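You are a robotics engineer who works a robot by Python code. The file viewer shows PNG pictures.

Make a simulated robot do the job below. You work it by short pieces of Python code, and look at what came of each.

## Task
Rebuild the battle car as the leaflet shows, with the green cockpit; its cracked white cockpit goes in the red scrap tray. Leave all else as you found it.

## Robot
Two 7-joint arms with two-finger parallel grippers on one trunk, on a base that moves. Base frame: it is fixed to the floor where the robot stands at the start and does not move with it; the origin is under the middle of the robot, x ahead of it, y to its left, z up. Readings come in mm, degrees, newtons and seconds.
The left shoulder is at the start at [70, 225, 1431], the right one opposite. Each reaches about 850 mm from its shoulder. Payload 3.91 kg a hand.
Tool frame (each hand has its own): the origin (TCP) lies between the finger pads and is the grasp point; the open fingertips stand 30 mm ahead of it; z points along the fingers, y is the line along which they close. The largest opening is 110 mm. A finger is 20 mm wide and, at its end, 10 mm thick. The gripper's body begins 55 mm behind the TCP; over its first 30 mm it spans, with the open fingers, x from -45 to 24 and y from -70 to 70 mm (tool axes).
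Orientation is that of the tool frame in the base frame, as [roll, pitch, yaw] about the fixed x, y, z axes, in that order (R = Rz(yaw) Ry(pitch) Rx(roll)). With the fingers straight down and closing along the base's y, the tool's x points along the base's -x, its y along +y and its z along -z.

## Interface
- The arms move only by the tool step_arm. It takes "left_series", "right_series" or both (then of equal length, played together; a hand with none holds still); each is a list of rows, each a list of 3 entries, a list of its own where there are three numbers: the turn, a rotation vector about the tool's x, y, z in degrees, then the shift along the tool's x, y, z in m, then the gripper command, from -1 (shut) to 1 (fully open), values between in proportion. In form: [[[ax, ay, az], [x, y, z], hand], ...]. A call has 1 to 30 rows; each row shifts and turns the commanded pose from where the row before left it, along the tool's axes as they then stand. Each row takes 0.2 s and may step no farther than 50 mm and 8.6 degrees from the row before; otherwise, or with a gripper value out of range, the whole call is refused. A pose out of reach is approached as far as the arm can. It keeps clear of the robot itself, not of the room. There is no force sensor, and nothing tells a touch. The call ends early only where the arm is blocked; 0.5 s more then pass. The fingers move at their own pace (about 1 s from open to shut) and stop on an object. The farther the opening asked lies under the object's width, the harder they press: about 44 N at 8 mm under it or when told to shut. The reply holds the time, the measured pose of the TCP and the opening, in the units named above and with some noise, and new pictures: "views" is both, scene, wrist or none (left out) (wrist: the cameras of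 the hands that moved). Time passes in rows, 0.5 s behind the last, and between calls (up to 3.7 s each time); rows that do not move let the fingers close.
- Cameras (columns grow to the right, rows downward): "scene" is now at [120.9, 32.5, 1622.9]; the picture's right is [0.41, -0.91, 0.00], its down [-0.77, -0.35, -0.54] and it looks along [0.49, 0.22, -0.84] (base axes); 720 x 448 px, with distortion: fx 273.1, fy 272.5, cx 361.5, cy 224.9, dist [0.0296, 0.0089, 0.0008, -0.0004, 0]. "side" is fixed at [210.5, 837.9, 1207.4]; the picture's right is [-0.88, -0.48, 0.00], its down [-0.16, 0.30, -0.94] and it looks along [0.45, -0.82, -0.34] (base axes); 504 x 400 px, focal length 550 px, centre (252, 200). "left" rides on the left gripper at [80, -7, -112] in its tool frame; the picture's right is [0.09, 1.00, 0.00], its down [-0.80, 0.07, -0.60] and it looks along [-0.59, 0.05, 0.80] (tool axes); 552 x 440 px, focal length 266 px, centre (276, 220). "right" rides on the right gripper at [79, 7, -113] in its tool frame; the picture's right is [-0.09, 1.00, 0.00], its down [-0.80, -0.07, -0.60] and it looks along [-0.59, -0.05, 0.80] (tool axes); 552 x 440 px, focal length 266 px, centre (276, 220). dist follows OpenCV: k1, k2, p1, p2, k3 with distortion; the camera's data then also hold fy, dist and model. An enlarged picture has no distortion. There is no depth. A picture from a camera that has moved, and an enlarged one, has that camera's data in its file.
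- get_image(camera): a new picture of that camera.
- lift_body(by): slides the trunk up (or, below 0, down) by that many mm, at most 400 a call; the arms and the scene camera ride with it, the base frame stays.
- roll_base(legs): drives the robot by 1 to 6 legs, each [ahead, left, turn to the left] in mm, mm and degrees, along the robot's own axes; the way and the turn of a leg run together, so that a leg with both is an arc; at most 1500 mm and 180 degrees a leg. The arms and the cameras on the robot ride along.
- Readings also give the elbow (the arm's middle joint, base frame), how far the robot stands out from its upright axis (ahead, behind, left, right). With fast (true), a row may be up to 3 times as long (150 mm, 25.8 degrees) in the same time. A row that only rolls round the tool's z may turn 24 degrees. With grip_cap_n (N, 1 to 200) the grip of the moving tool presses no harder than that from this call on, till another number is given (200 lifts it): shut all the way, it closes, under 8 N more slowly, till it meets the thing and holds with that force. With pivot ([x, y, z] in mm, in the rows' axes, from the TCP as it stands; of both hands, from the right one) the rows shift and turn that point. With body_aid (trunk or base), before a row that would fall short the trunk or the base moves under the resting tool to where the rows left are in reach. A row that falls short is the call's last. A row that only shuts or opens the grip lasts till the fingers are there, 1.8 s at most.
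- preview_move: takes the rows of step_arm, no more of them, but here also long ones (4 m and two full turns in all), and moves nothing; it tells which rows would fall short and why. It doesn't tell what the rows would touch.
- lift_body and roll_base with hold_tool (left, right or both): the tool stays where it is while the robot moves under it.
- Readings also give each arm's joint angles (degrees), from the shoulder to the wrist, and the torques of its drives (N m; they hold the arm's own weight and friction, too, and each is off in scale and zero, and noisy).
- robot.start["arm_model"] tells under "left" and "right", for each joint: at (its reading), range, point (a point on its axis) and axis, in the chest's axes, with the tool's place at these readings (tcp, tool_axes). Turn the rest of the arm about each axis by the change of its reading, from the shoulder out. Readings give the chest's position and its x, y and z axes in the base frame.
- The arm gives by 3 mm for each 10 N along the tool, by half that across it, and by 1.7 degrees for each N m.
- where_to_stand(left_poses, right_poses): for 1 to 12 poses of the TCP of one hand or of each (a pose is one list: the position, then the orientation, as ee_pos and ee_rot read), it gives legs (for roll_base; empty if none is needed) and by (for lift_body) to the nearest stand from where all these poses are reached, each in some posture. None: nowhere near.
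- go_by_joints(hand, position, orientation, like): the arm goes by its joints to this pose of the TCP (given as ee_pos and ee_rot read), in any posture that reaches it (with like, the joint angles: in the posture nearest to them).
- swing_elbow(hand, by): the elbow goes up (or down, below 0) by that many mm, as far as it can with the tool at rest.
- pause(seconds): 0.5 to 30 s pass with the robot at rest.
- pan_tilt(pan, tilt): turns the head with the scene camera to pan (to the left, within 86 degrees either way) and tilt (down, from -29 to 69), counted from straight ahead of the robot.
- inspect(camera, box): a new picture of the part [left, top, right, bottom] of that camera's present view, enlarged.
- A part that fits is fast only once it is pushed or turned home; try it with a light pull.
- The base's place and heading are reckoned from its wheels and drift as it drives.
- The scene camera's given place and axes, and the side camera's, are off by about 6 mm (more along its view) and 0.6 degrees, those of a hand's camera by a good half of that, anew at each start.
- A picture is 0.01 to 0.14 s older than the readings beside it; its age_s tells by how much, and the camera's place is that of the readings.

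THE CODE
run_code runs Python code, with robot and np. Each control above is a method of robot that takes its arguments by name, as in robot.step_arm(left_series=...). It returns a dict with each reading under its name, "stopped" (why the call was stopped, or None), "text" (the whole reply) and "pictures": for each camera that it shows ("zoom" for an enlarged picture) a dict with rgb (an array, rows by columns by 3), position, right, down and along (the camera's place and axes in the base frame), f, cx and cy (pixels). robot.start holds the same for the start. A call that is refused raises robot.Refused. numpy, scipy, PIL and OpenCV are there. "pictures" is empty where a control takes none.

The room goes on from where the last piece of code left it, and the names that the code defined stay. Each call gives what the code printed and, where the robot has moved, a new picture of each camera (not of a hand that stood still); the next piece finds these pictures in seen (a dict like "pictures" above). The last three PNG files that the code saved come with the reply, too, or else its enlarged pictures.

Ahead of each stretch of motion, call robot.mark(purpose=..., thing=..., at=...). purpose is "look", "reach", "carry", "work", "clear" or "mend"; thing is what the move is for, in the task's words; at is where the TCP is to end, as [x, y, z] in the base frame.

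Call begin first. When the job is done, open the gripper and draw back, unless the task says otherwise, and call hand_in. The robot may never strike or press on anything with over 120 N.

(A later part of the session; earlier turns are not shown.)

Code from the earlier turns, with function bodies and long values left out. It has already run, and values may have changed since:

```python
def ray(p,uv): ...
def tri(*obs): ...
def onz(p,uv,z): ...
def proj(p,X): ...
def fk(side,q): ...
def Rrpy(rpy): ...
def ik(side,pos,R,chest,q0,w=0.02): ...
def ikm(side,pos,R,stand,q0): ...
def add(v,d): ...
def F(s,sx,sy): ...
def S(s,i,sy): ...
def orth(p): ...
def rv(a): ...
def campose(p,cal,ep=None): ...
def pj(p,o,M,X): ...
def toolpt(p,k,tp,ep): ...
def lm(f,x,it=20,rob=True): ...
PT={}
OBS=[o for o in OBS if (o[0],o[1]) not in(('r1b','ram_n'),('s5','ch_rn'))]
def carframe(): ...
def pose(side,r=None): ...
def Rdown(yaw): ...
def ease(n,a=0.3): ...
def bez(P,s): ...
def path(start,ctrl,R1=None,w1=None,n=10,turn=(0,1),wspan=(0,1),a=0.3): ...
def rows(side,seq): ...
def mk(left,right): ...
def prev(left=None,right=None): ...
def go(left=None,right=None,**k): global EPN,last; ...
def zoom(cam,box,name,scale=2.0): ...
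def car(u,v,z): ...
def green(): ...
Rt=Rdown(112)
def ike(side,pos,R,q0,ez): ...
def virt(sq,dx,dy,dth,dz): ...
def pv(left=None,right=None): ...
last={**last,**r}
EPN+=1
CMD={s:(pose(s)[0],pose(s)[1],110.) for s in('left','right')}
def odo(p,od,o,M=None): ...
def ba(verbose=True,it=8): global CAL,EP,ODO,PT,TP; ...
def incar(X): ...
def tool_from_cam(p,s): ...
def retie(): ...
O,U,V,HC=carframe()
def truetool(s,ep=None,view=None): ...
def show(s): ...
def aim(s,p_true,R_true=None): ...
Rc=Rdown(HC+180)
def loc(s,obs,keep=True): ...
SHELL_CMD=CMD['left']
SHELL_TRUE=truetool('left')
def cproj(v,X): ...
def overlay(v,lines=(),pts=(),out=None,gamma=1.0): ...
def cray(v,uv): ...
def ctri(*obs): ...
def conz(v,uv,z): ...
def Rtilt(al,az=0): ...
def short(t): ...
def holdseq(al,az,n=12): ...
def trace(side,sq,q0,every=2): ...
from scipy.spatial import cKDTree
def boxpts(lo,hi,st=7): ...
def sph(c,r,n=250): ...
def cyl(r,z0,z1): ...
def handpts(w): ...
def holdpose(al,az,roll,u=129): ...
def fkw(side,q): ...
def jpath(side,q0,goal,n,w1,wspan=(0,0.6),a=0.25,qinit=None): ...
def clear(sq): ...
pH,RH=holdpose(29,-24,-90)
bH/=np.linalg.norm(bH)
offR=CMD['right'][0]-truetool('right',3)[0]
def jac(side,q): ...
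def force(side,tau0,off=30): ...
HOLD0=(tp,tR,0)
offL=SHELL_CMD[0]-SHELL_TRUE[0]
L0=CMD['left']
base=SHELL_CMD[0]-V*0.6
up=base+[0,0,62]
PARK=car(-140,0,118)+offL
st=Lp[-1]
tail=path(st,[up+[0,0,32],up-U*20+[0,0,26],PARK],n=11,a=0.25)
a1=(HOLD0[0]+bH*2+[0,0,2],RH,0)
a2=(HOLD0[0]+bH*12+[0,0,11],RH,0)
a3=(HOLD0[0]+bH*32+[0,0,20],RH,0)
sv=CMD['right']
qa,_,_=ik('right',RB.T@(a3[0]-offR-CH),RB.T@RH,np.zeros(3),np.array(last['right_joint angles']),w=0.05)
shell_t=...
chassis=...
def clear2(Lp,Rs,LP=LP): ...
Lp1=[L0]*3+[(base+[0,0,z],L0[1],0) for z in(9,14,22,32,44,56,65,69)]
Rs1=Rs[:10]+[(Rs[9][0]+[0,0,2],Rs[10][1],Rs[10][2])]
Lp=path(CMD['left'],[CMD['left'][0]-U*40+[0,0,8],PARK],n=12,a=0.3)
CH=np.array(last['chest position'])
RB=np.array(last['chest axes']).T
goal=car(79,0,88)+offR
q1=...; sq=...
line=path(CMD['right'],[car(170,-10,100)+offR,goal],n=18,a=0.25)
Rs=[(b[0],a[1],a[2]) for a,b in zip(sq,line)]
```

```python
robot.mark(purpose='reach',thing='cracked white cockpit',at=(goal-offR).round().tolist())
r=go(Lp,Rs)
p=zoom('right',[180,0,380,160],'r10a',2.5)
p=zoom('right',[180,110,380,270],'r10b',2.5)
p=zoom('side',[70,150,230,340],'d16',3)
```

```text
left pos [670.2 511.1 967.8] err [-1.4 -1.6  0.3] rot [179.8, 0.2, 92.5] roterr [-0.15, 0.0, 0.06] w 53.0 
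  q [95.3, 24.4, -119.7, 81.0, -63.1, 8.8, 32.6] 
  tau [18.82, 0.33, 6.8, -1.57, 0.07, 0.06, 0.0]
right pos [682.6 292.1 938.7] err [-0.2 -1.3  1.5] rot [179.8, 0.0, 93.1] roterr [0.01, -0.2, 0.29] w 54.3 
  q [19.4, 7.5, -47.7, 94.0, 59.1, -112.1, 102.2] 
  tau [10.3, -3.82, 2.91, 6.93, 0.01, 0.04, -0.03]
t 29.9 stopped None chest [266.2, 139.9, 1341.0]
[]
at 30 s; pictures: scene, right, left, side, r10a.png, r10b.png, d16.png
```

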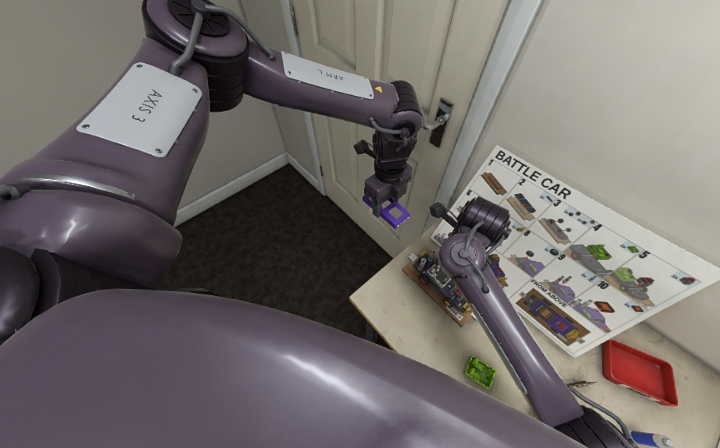

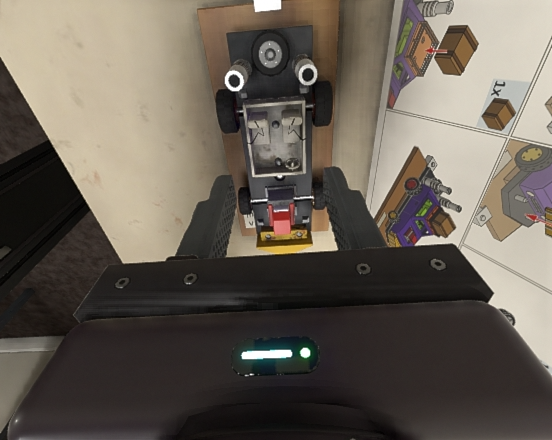

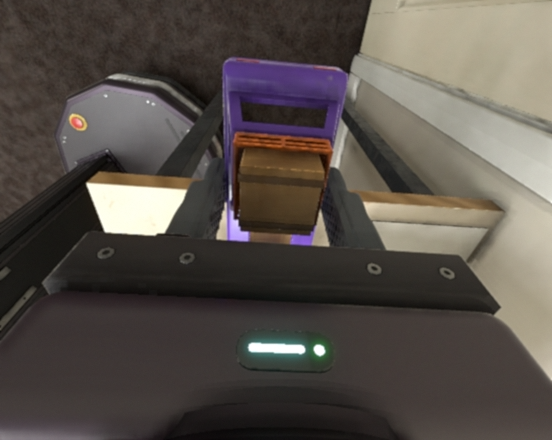

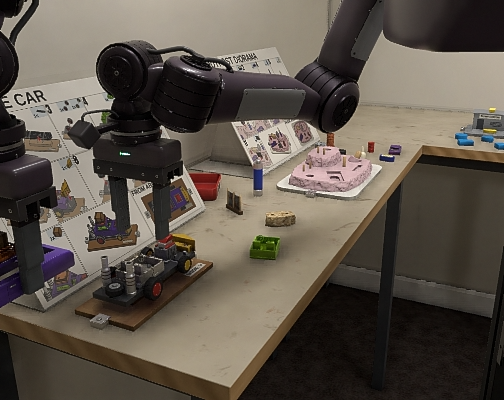

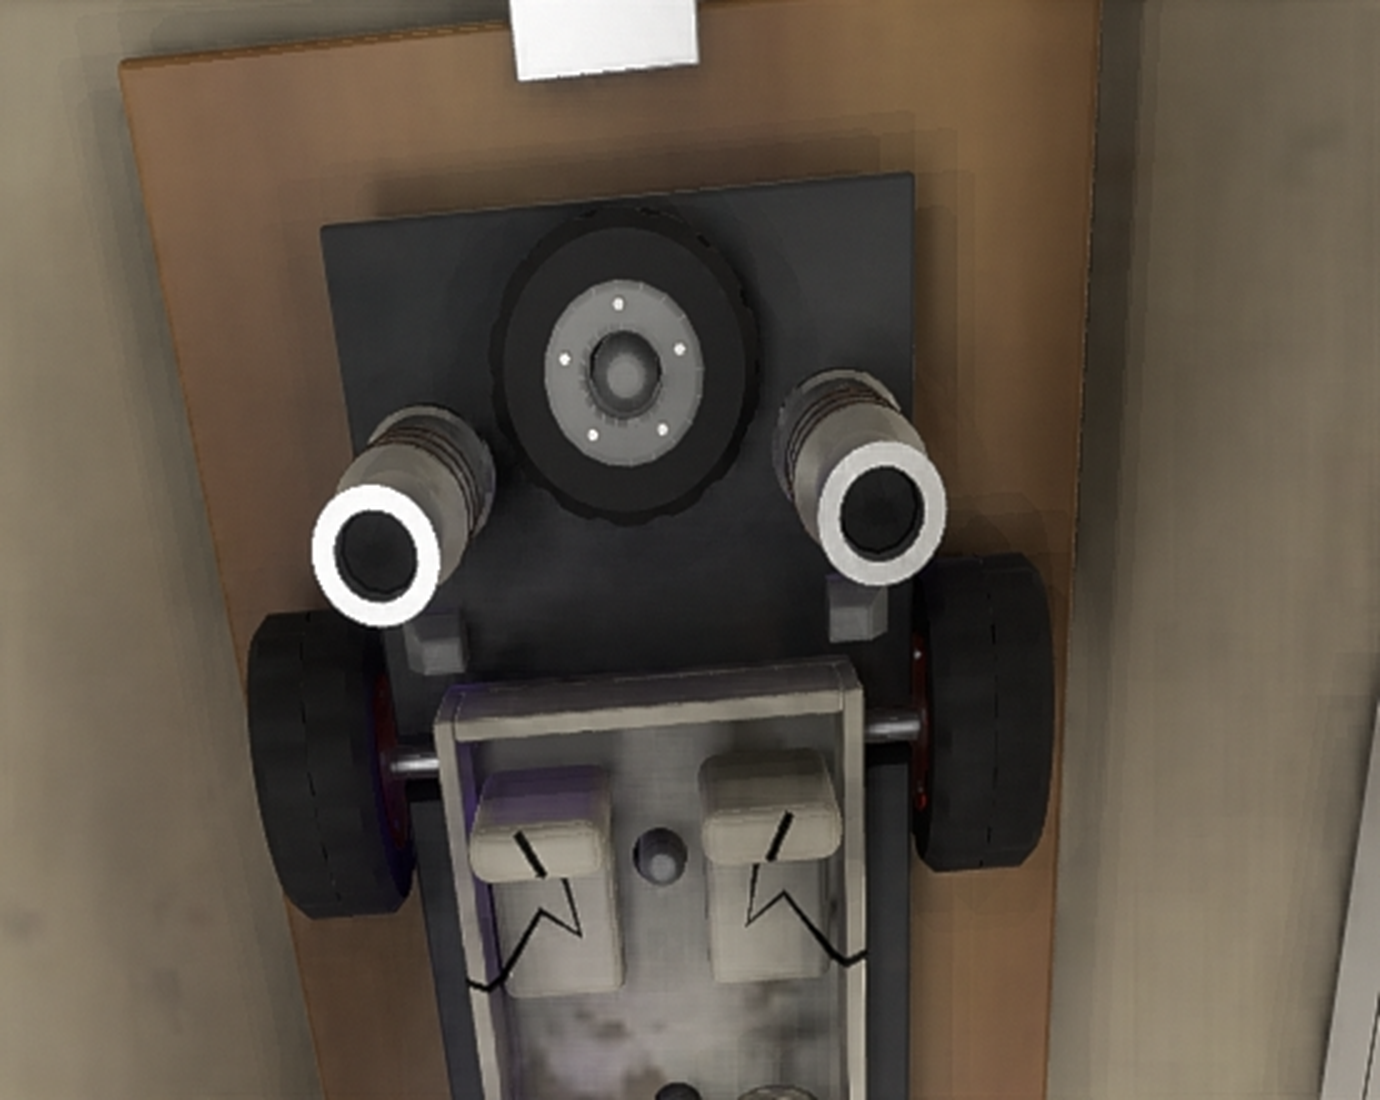

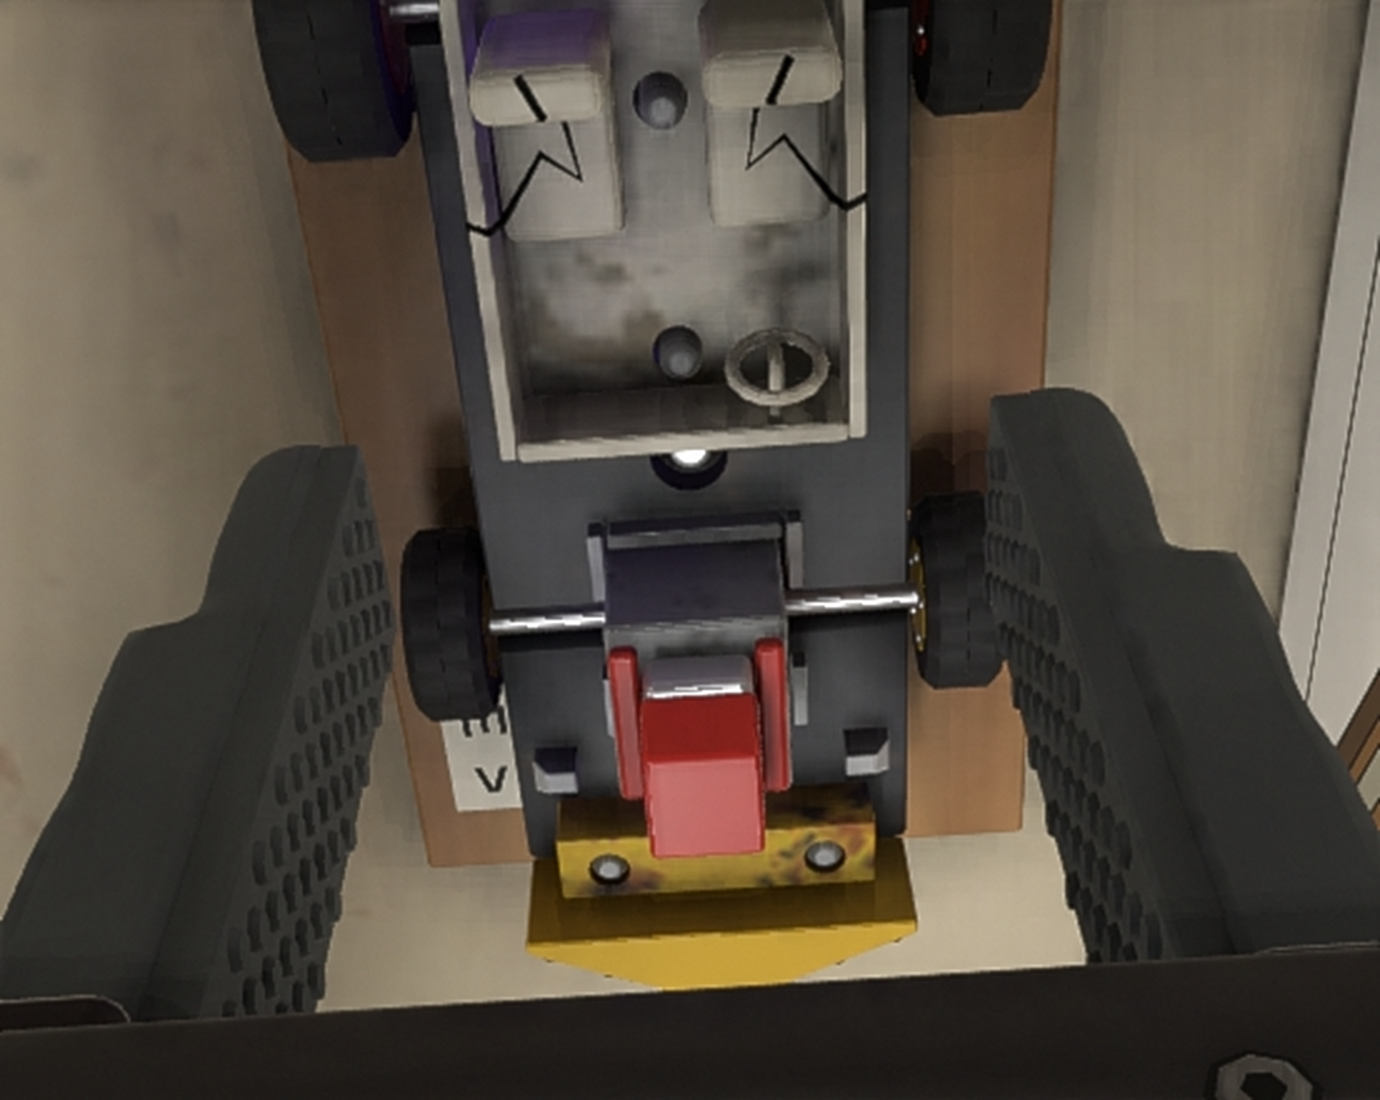

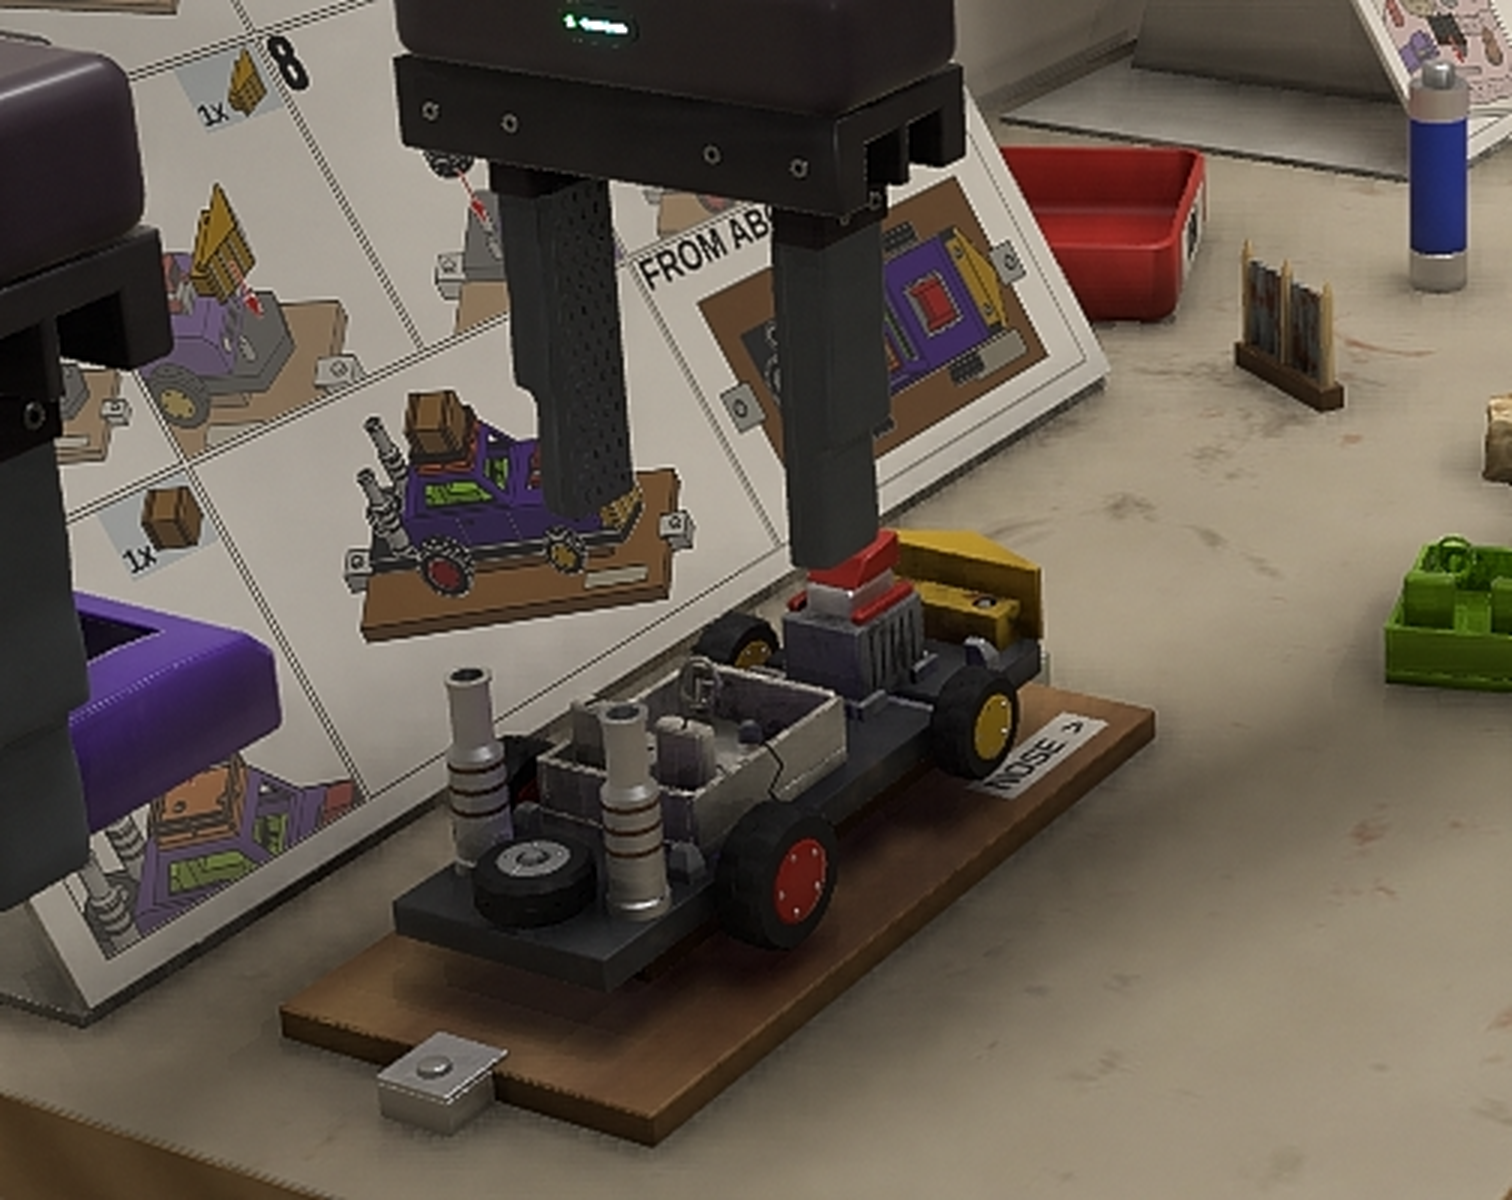

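```python
OBS=[o for o in OBS if o[0] not in('l3a','d9')]
add('r10a',dict(plate_rn=(119,70),ch_rn2=(320,229),ch_rf2=(913,176),exh_n=(376,554),exh_f=(881,512),spare=(626,375),w_rn=(434,724),w_rf=(863,689)))
add('r10b',dict(plate_fn=(430,866),plate_ff=(1021,829),rpin_n=(609,870),rpin_f=(825,857),w_fn=(500,460),w_ff=(865,436),pin_f=(679,361)))
add('r10b',{F('right',1,-1):(359,447),F('right',-1,-1):(394,622),F('right',1,1):(992,396),F('right',-1,1):(984,572)})
add('d16',{S('right',1,1):(431,110),S('right',0,1):(510,123),S('right',0,-1):(712,154),S('right',1,-1):(799,167)})
add('d16',dict(w_fn=(843,697),w_rf=(537,758),w_rn=(693,797),pin_f=(749,727),ch_rn2=(606,961),ch_rf2=(393,903)))
add('d15',dict(w_fn=(866,646),w_rf=(478,720),pin_f=(746,676),ch_rn2=(565,977),ch_rf2=(296,904)))
retie();ba()
O0,U0,V0,HC0=O,U,V,HC
for n in('ch_rn','ch_rf','ch_rn2','ch_rf2','w_rn','w_rf','w_fn','w_ff','pin_f','rpin_n','rpin_f','plate_rn','plate_fn','plate_ff'):
    if n in PT:print(n,incar(PT[n]).round(2).tolist())
for n,v,uv in(('w_rn','r10a',(434,724)),('w_rf','r10a',(863,689)),('w_fn','r10b',(500,460)),('w_ff','r10b',(865,436))):print(n,incar(conz(v,uv,O[2]+15.6)).round(2).tolist())
print('pins',incar(conz('r10a',(661,866),PT['pin_f'][2])).round(2).tolist(),incar(conz('r10b',(679,361),PT['pin_f'][2])).round(2).tolist())
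show('right');GC,GU,GV,HG=green()
```

```text
rms px 1.2144862399246092
  big ('r1b', ('T', 'right', 'F', -1, 1), (675, 560)) [-1.4 -7.9]
  big ('r10b', ('T', 'right', 'F', -1, -1), (394, 622)) [0.7 5. ]
  big ('r10b', ('T', 'right', 'F', -1, 1), (984, 572)) [ 3.4 12.4]
side [-1.81, -0.34, 14.93, 0.25, 0.06, 0.22]
scene0 [-1.88, 1.89, 13.14, -0.03, 0.5, 0.28]
scene [0.06, 4.92, 11.28, -0.09, 0.27, 0.36]
left [0.34, 5.26, 1.13, -0.04, 0.12, 0.12]
right [-2.6, 0.77, -4.65, -0.17, 0.2, -0.14]
TP [23.35, 25.11, 45.79, -63.94, 9.56, 0.78, 30.01] ODO [0.53, 0.13, 0.09]
(1, 'left') [-0.25, 0.16, 0.29, -0.05, -0.05, -0.1]
(1, 'right') [-0.54, -0.11, 0.86, 0.09, 0.14, -0.0]
(3, 'left') [-0.05, 0.31, -0.72, -0.0, -0.01, -0.09]
(3, 'right') [0.25, 0.17, 0.05, 0.05, -0.06, 0.0]
(11, 'right') [0.53, -0.34, -0.24, -0.06, -0.0, 0.16]
ch_rn [-0.1, -27.09, 0.08]
ch_rf [0.06, 27.1, 0.23]
ch_rn2 [-0.0, -27.15, 0.17]
ch_rf2 [0.29, 27.27, 0.01]
w_rn [39.51, -20.95, 16.85]
w_rf [39.8, 20.61, 16.61]
w_fn [93.17, -21.57, 16.18]
pin_f [86.29, -0.38, 8.28]
rpin_n [160.08, -15.49, 10.78]
rpin_f [160.04, 14.49, 10.92]
plate_rn [-13.75, -47.58, -22.02]
plate_fn [184.5, -47.68, -21.58]
plate_ff [184.73, 47.49, -22.11]
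w_rn [39.81, -21.14, 15.6]
w_rf [39.94, 20.8, 15.6]
w_fn [93.57, -21.73, 15.6]
w_ff [93.9, 20.32, 15.6]
pins [57.53, -0.21, 8.28] [86.32, -0.4, 8.28]
right TCP in car frame [78.35, -0.31, 89.14] tilt (about u, v, z) [0.15, -0.02, 0.27] world [681.9 291.3 938.8]
green [593.4  97.8 836.1] -72.28631023609053
  g_ff [26.8 20.8 -0. ]
  g_fn [ 26.7 -20.8   0.1]
  g_fn_b [ 26.9 -20.7 -15.6]
  g_hf [ 19.9  -0.1 -11.6]
  g_hr [ -9.   -0.  -11.5]
  g_rf [-26.7  20.8  -0.1]
  g_rn [-26.8 -20.8   0. ]
  g_rn_b [-26.7 -20.8 -15.4]
at 30 s; pictures: none, as the robot has not moved
```

```python
Rw=rv([0,0,-0.3])@Rc
tp,tR=aim('right',car(80,-0.5,33.5),Rw)
robot.mark(purpose='reach',thing='cracked white cockpit',at=car(80,-0.5,33.5).round().tolist())
sq=path(CMD['right'],[tp+[0,0,30],tp],tR,52,n=7,turn=(0,0.5),a=0.4)
prev(None,sq)
r=go(None,sq+[(tp,tR,52),(tp,tR,0)],grip_cap_n=15)
p=zoom('right',[180,20,380,180],'r11a',2.5)
p=zoom('right',[200,110,360,238],'r11b',2.5)
p=zoom('side',[80,200,220,330],'d17',3)
```

```text
right_series 7 max step 13.2113595105609 0.24816119721063262
every row is in reach
right pos [682.4 290.3 883. ] err [-0.3 -1.4  1.4] rot [-179.9, 0.1, 92.0] roterr [-0.12, -0.05, -0.24] w 41.7 
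  q [13.4, 0.8, -40.9, 85.8, 60.0, -100.6, 95.7] 
  tau [10.0, -4.75, 0.99, 7.3, 0.05, -0.07, 0.05]
t 33.2 stopped None chest [266.1, 140.0, 1341.0]
[]
at 33 s; pictures: scene, right, side, r11a.png, r11b.png, d17.png
```

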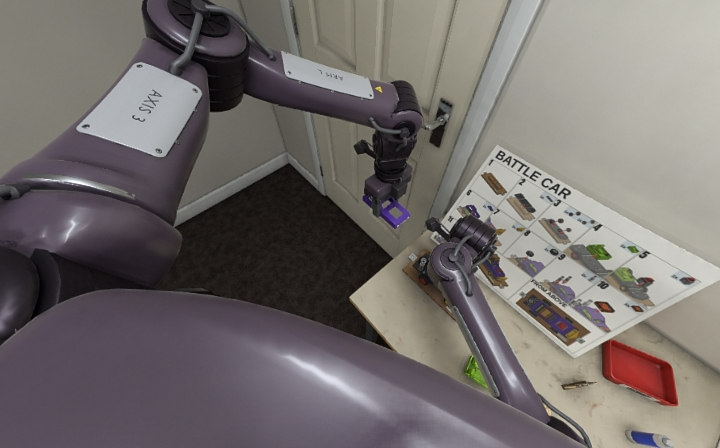

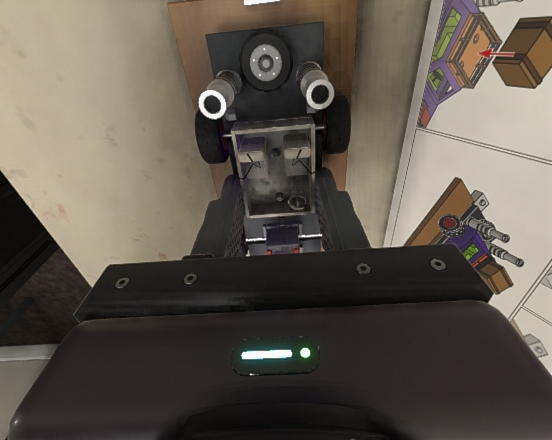

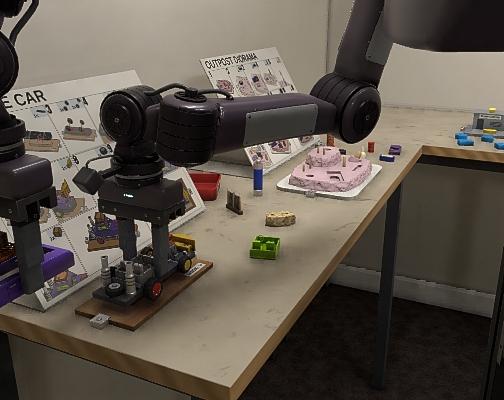

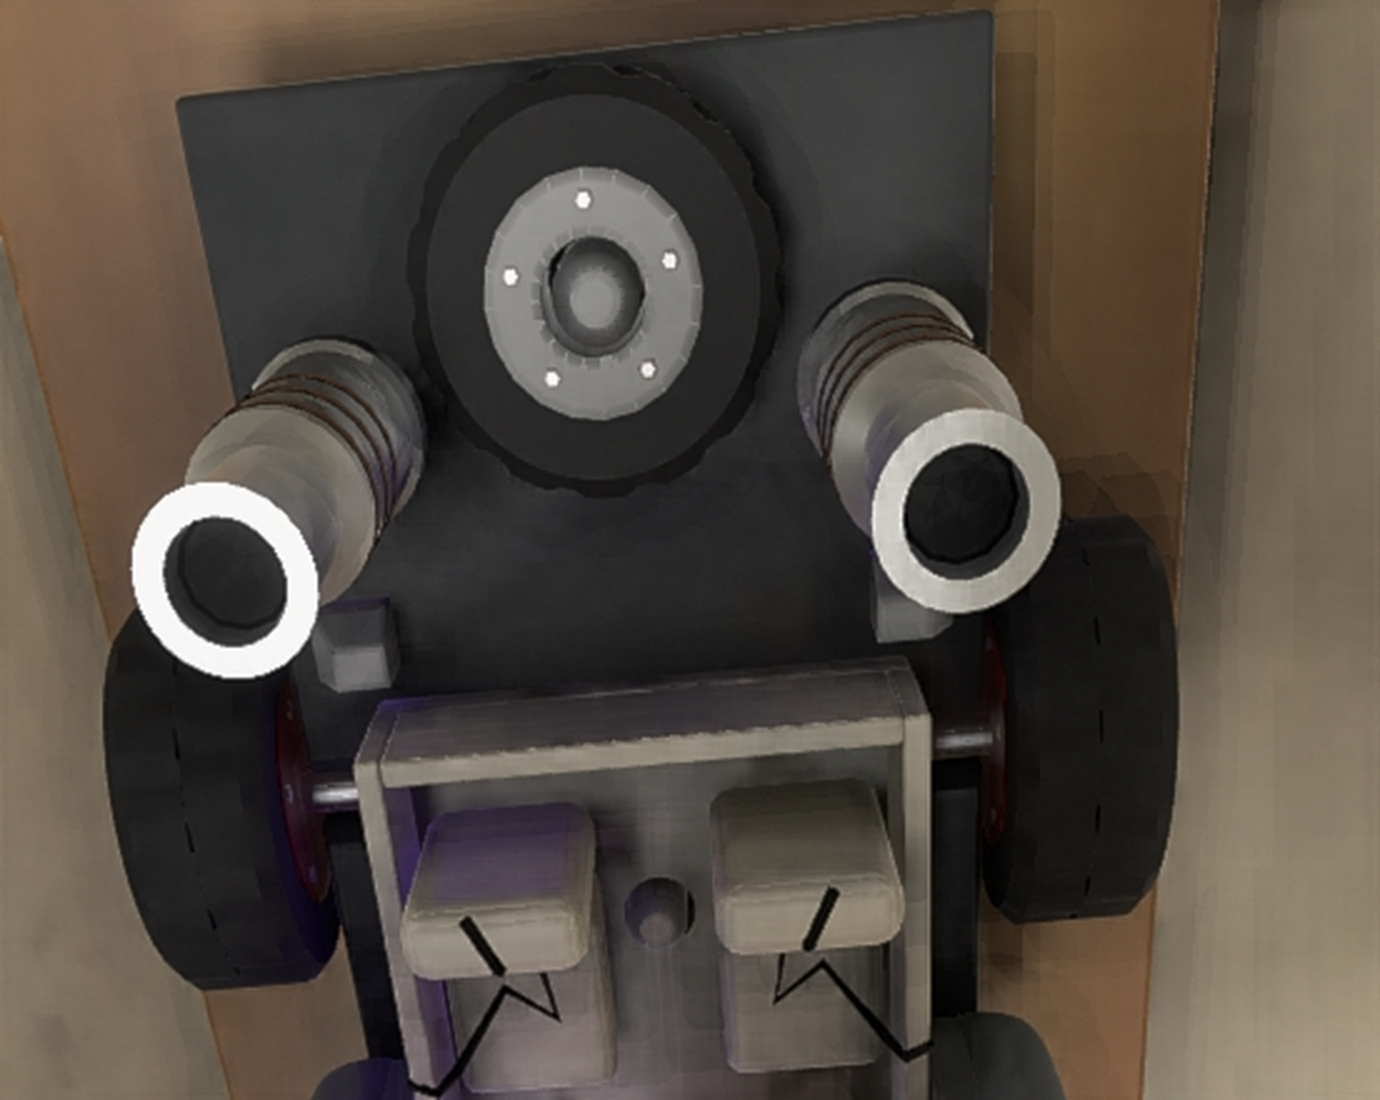

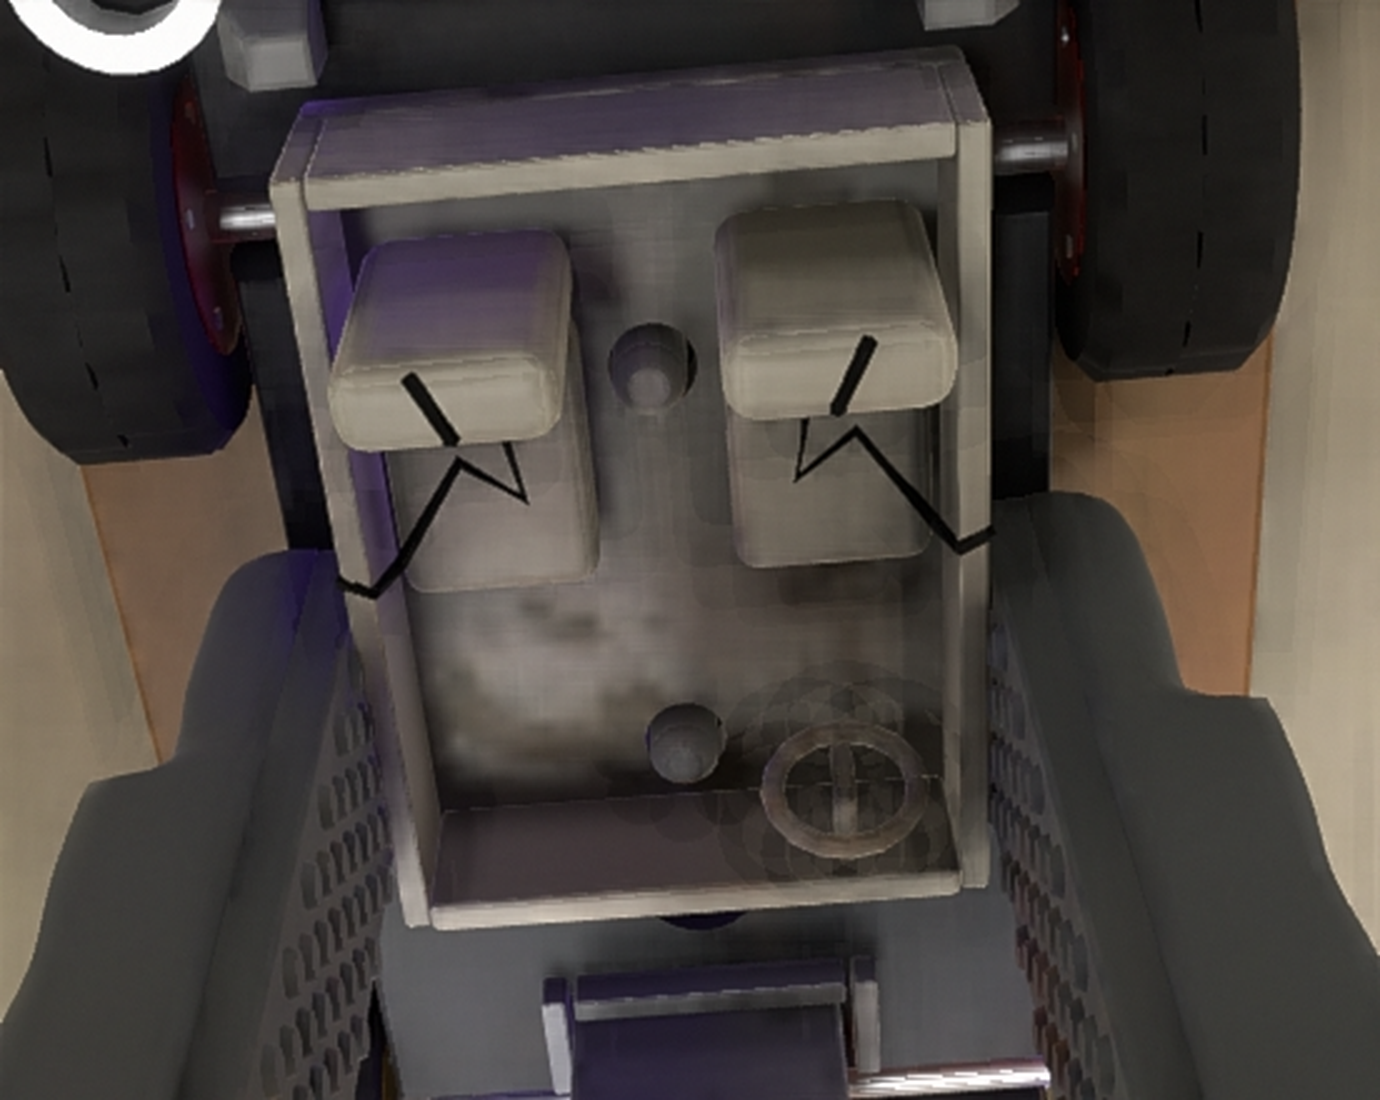

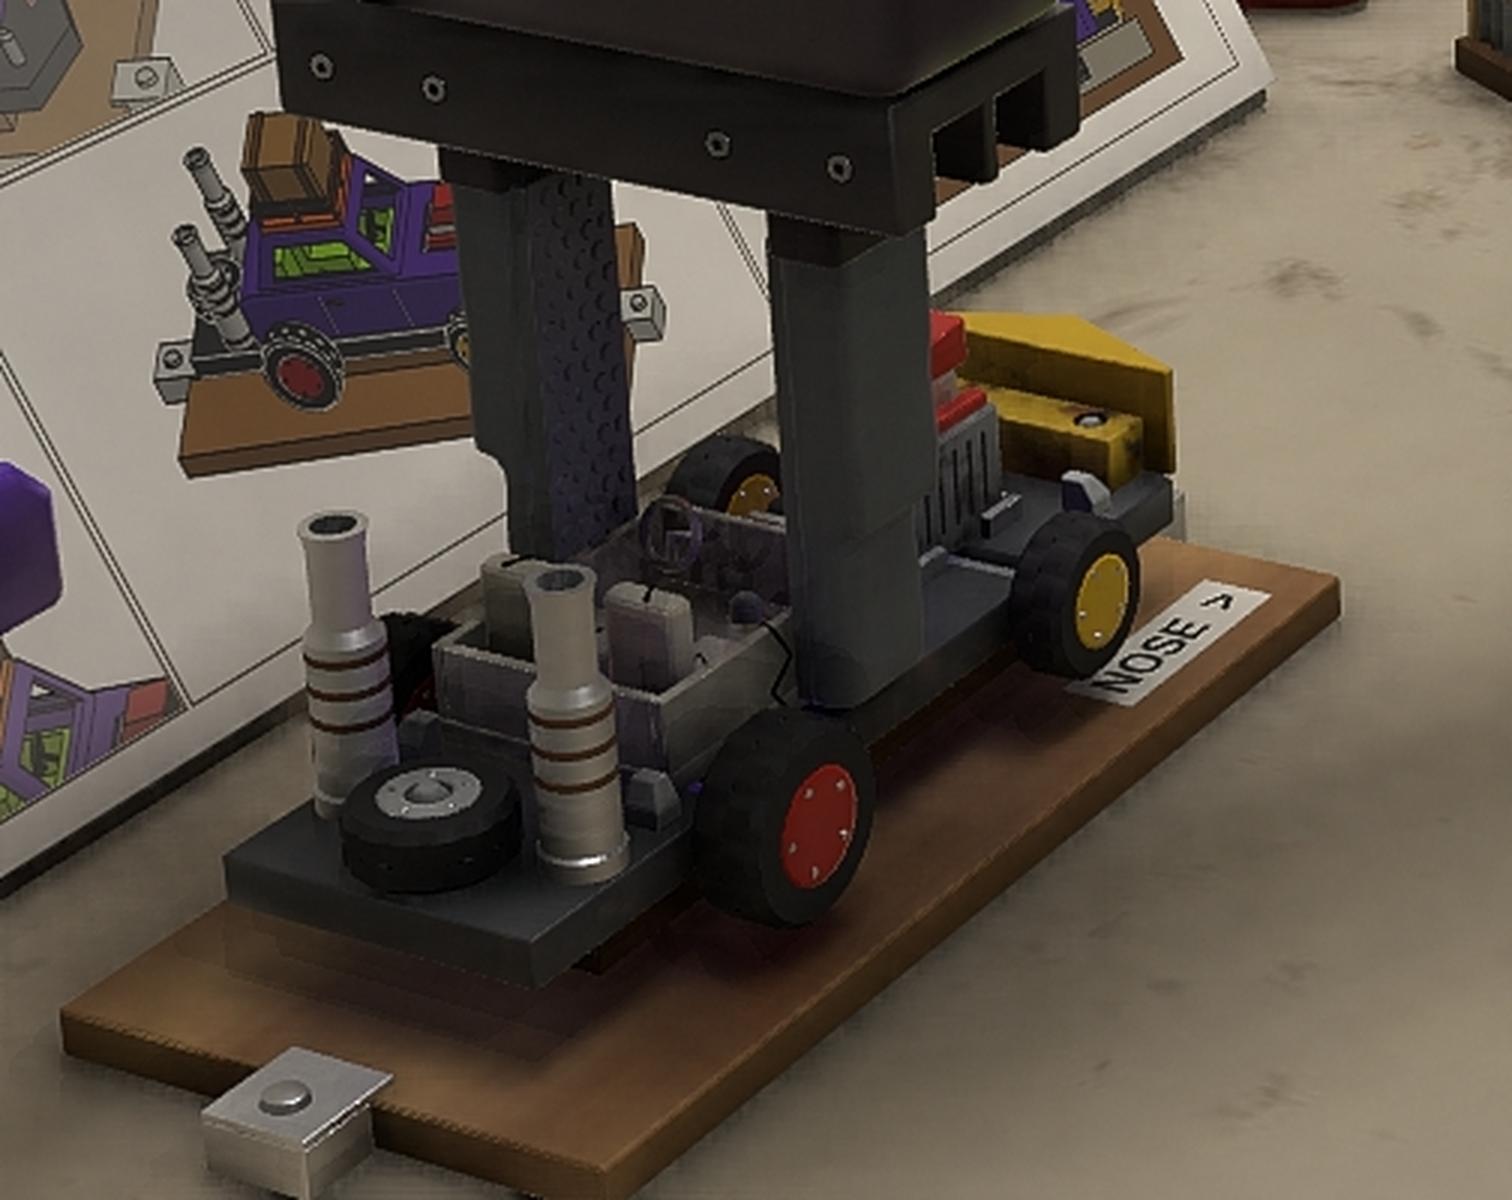

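```python
loc('right',{'r11a':dict(ch_rn2=(176,101),ch_rf2=(993,12),exh_n=(225,580),exh_f=(966,510),spare=(596,296)),'d17':{S('right',1,1):(322,66),S('right',0,1):(434,88),S('right',0,-1):(718,143),S('right',1,-1):(840,167)}})
WH_CMD=CMD['right'];WH_TRUE=truetool('right');WH_EP=EPN;TAU_R=last['right_joint torques']
robot.mark(purpose='work',thing='cracked white cockpit',at=(WH_TRUE[0]+[0,0,4]).round().tolist())
r=go(None,path(CMD['right'],[WH_CMD[0]+[0,0,4]],n=3));force('right',TAU_R,22)
p=zoom('right',[180,20,380,180],'r12a',2.5)
p=zoom('side',[80,200,220,330],'d18',3)
```

```text
offset [-0.38, -0.23, 0.57, -0.15, 0.06, 0.13] res [('ch_rn2', [-1.0, 2.0]), ('ch_rf2', [-2.0, 1.0]), ('exh_n', [3.0, -1.0]), ('exh_f', [0.0, -3.0]), ('spare', [-0.0, -1.0]), (('S', 1, 1), [-1.0, 2.0]), (('S', 0, 1), [-1.0, 1.0]), (('S', 0, -1), [-1.0, 1.0]), (('S', 1, -1), [-1.0, 0.0])]
right TCP in car frame [79.78, -0.13, 33.28] tilt (about u, v, z) [-0.18, -0.24, -0.65] world [682.1 289.9 882.9]
right pos [683.2 289.8 885.6] err [ 0.5 -1.9  0. ] rot [180.0, 0.1, 92.0] roterr [-0.11, -0.15, -0.24] w 41.7 
  q [13.8, 1.3, -41.5, 86.3, 60.0, -101.5, 96.1] 
  tau [10.16, -4.75, 1.56, 7.24, -0.11, 0.03, 0.0]
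t 33.9 stopped None chest [266.1, 140.0, 1341.0]
[]
right force by hand (u,v,z) N [ 0.1  0.6 -0. ]
at 34 s; pictures: scene, right, side, r12a.png, d18.png
```

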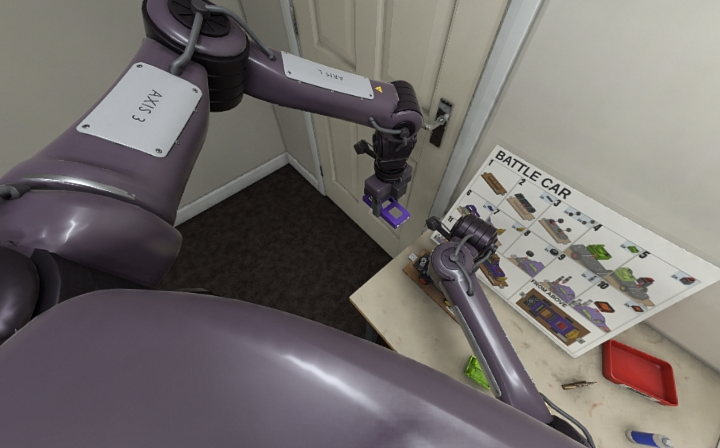

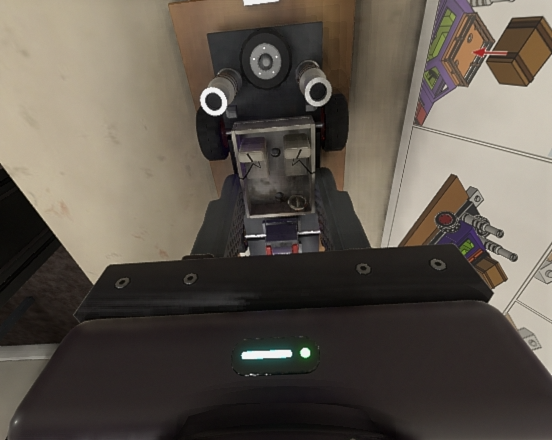

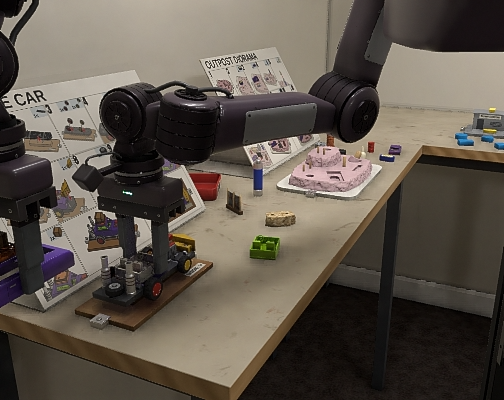

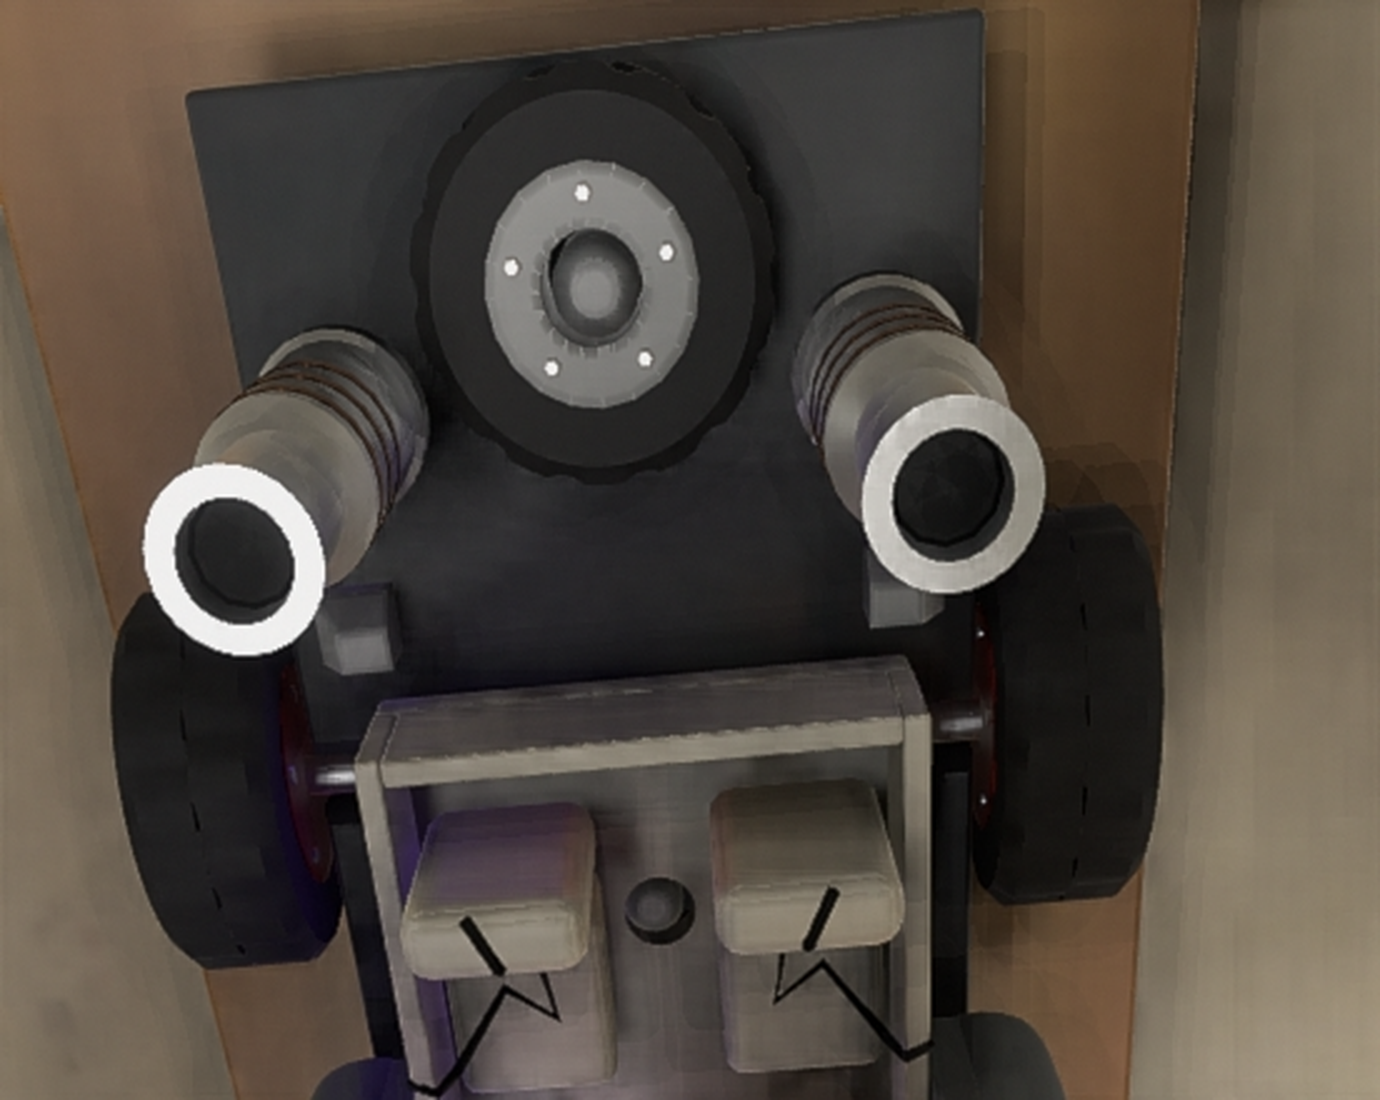

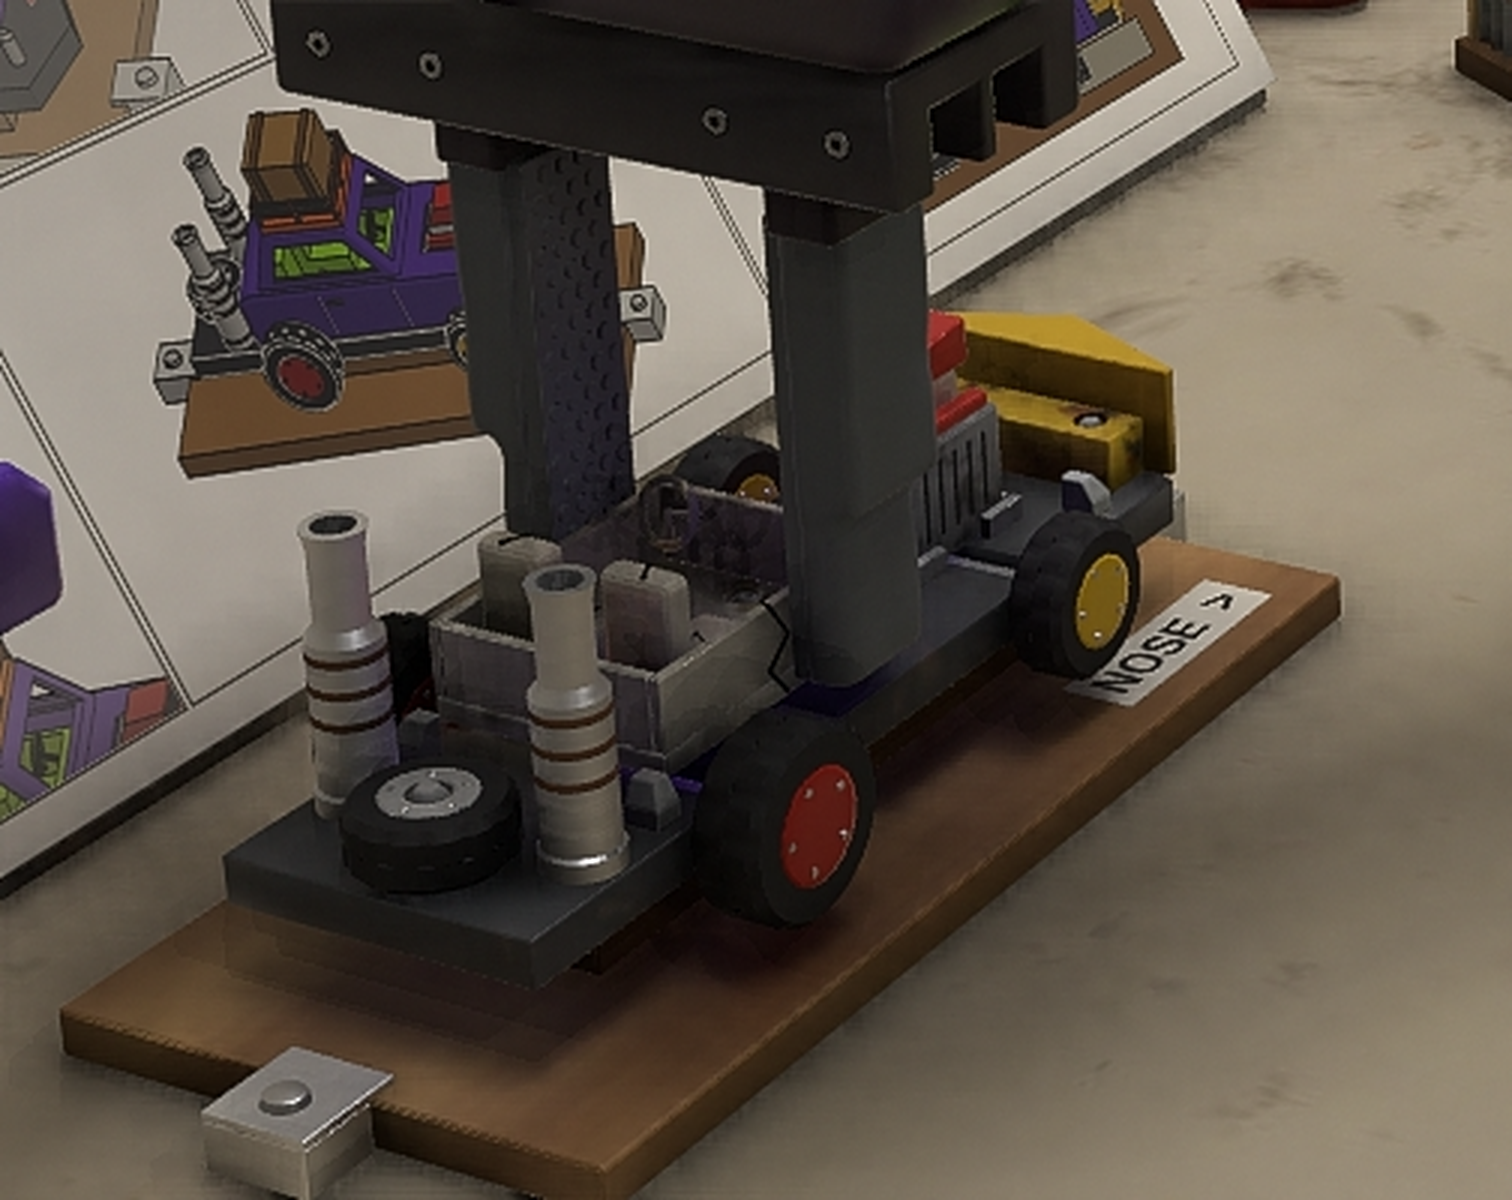

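```python
p=zoom('scene',[570,320,700,448],'s10',2)
p=zoom('side',[150,150,250,230],'d19',2.5)
```

```text
at 34 s; pictures: s10.png, d19.png
```

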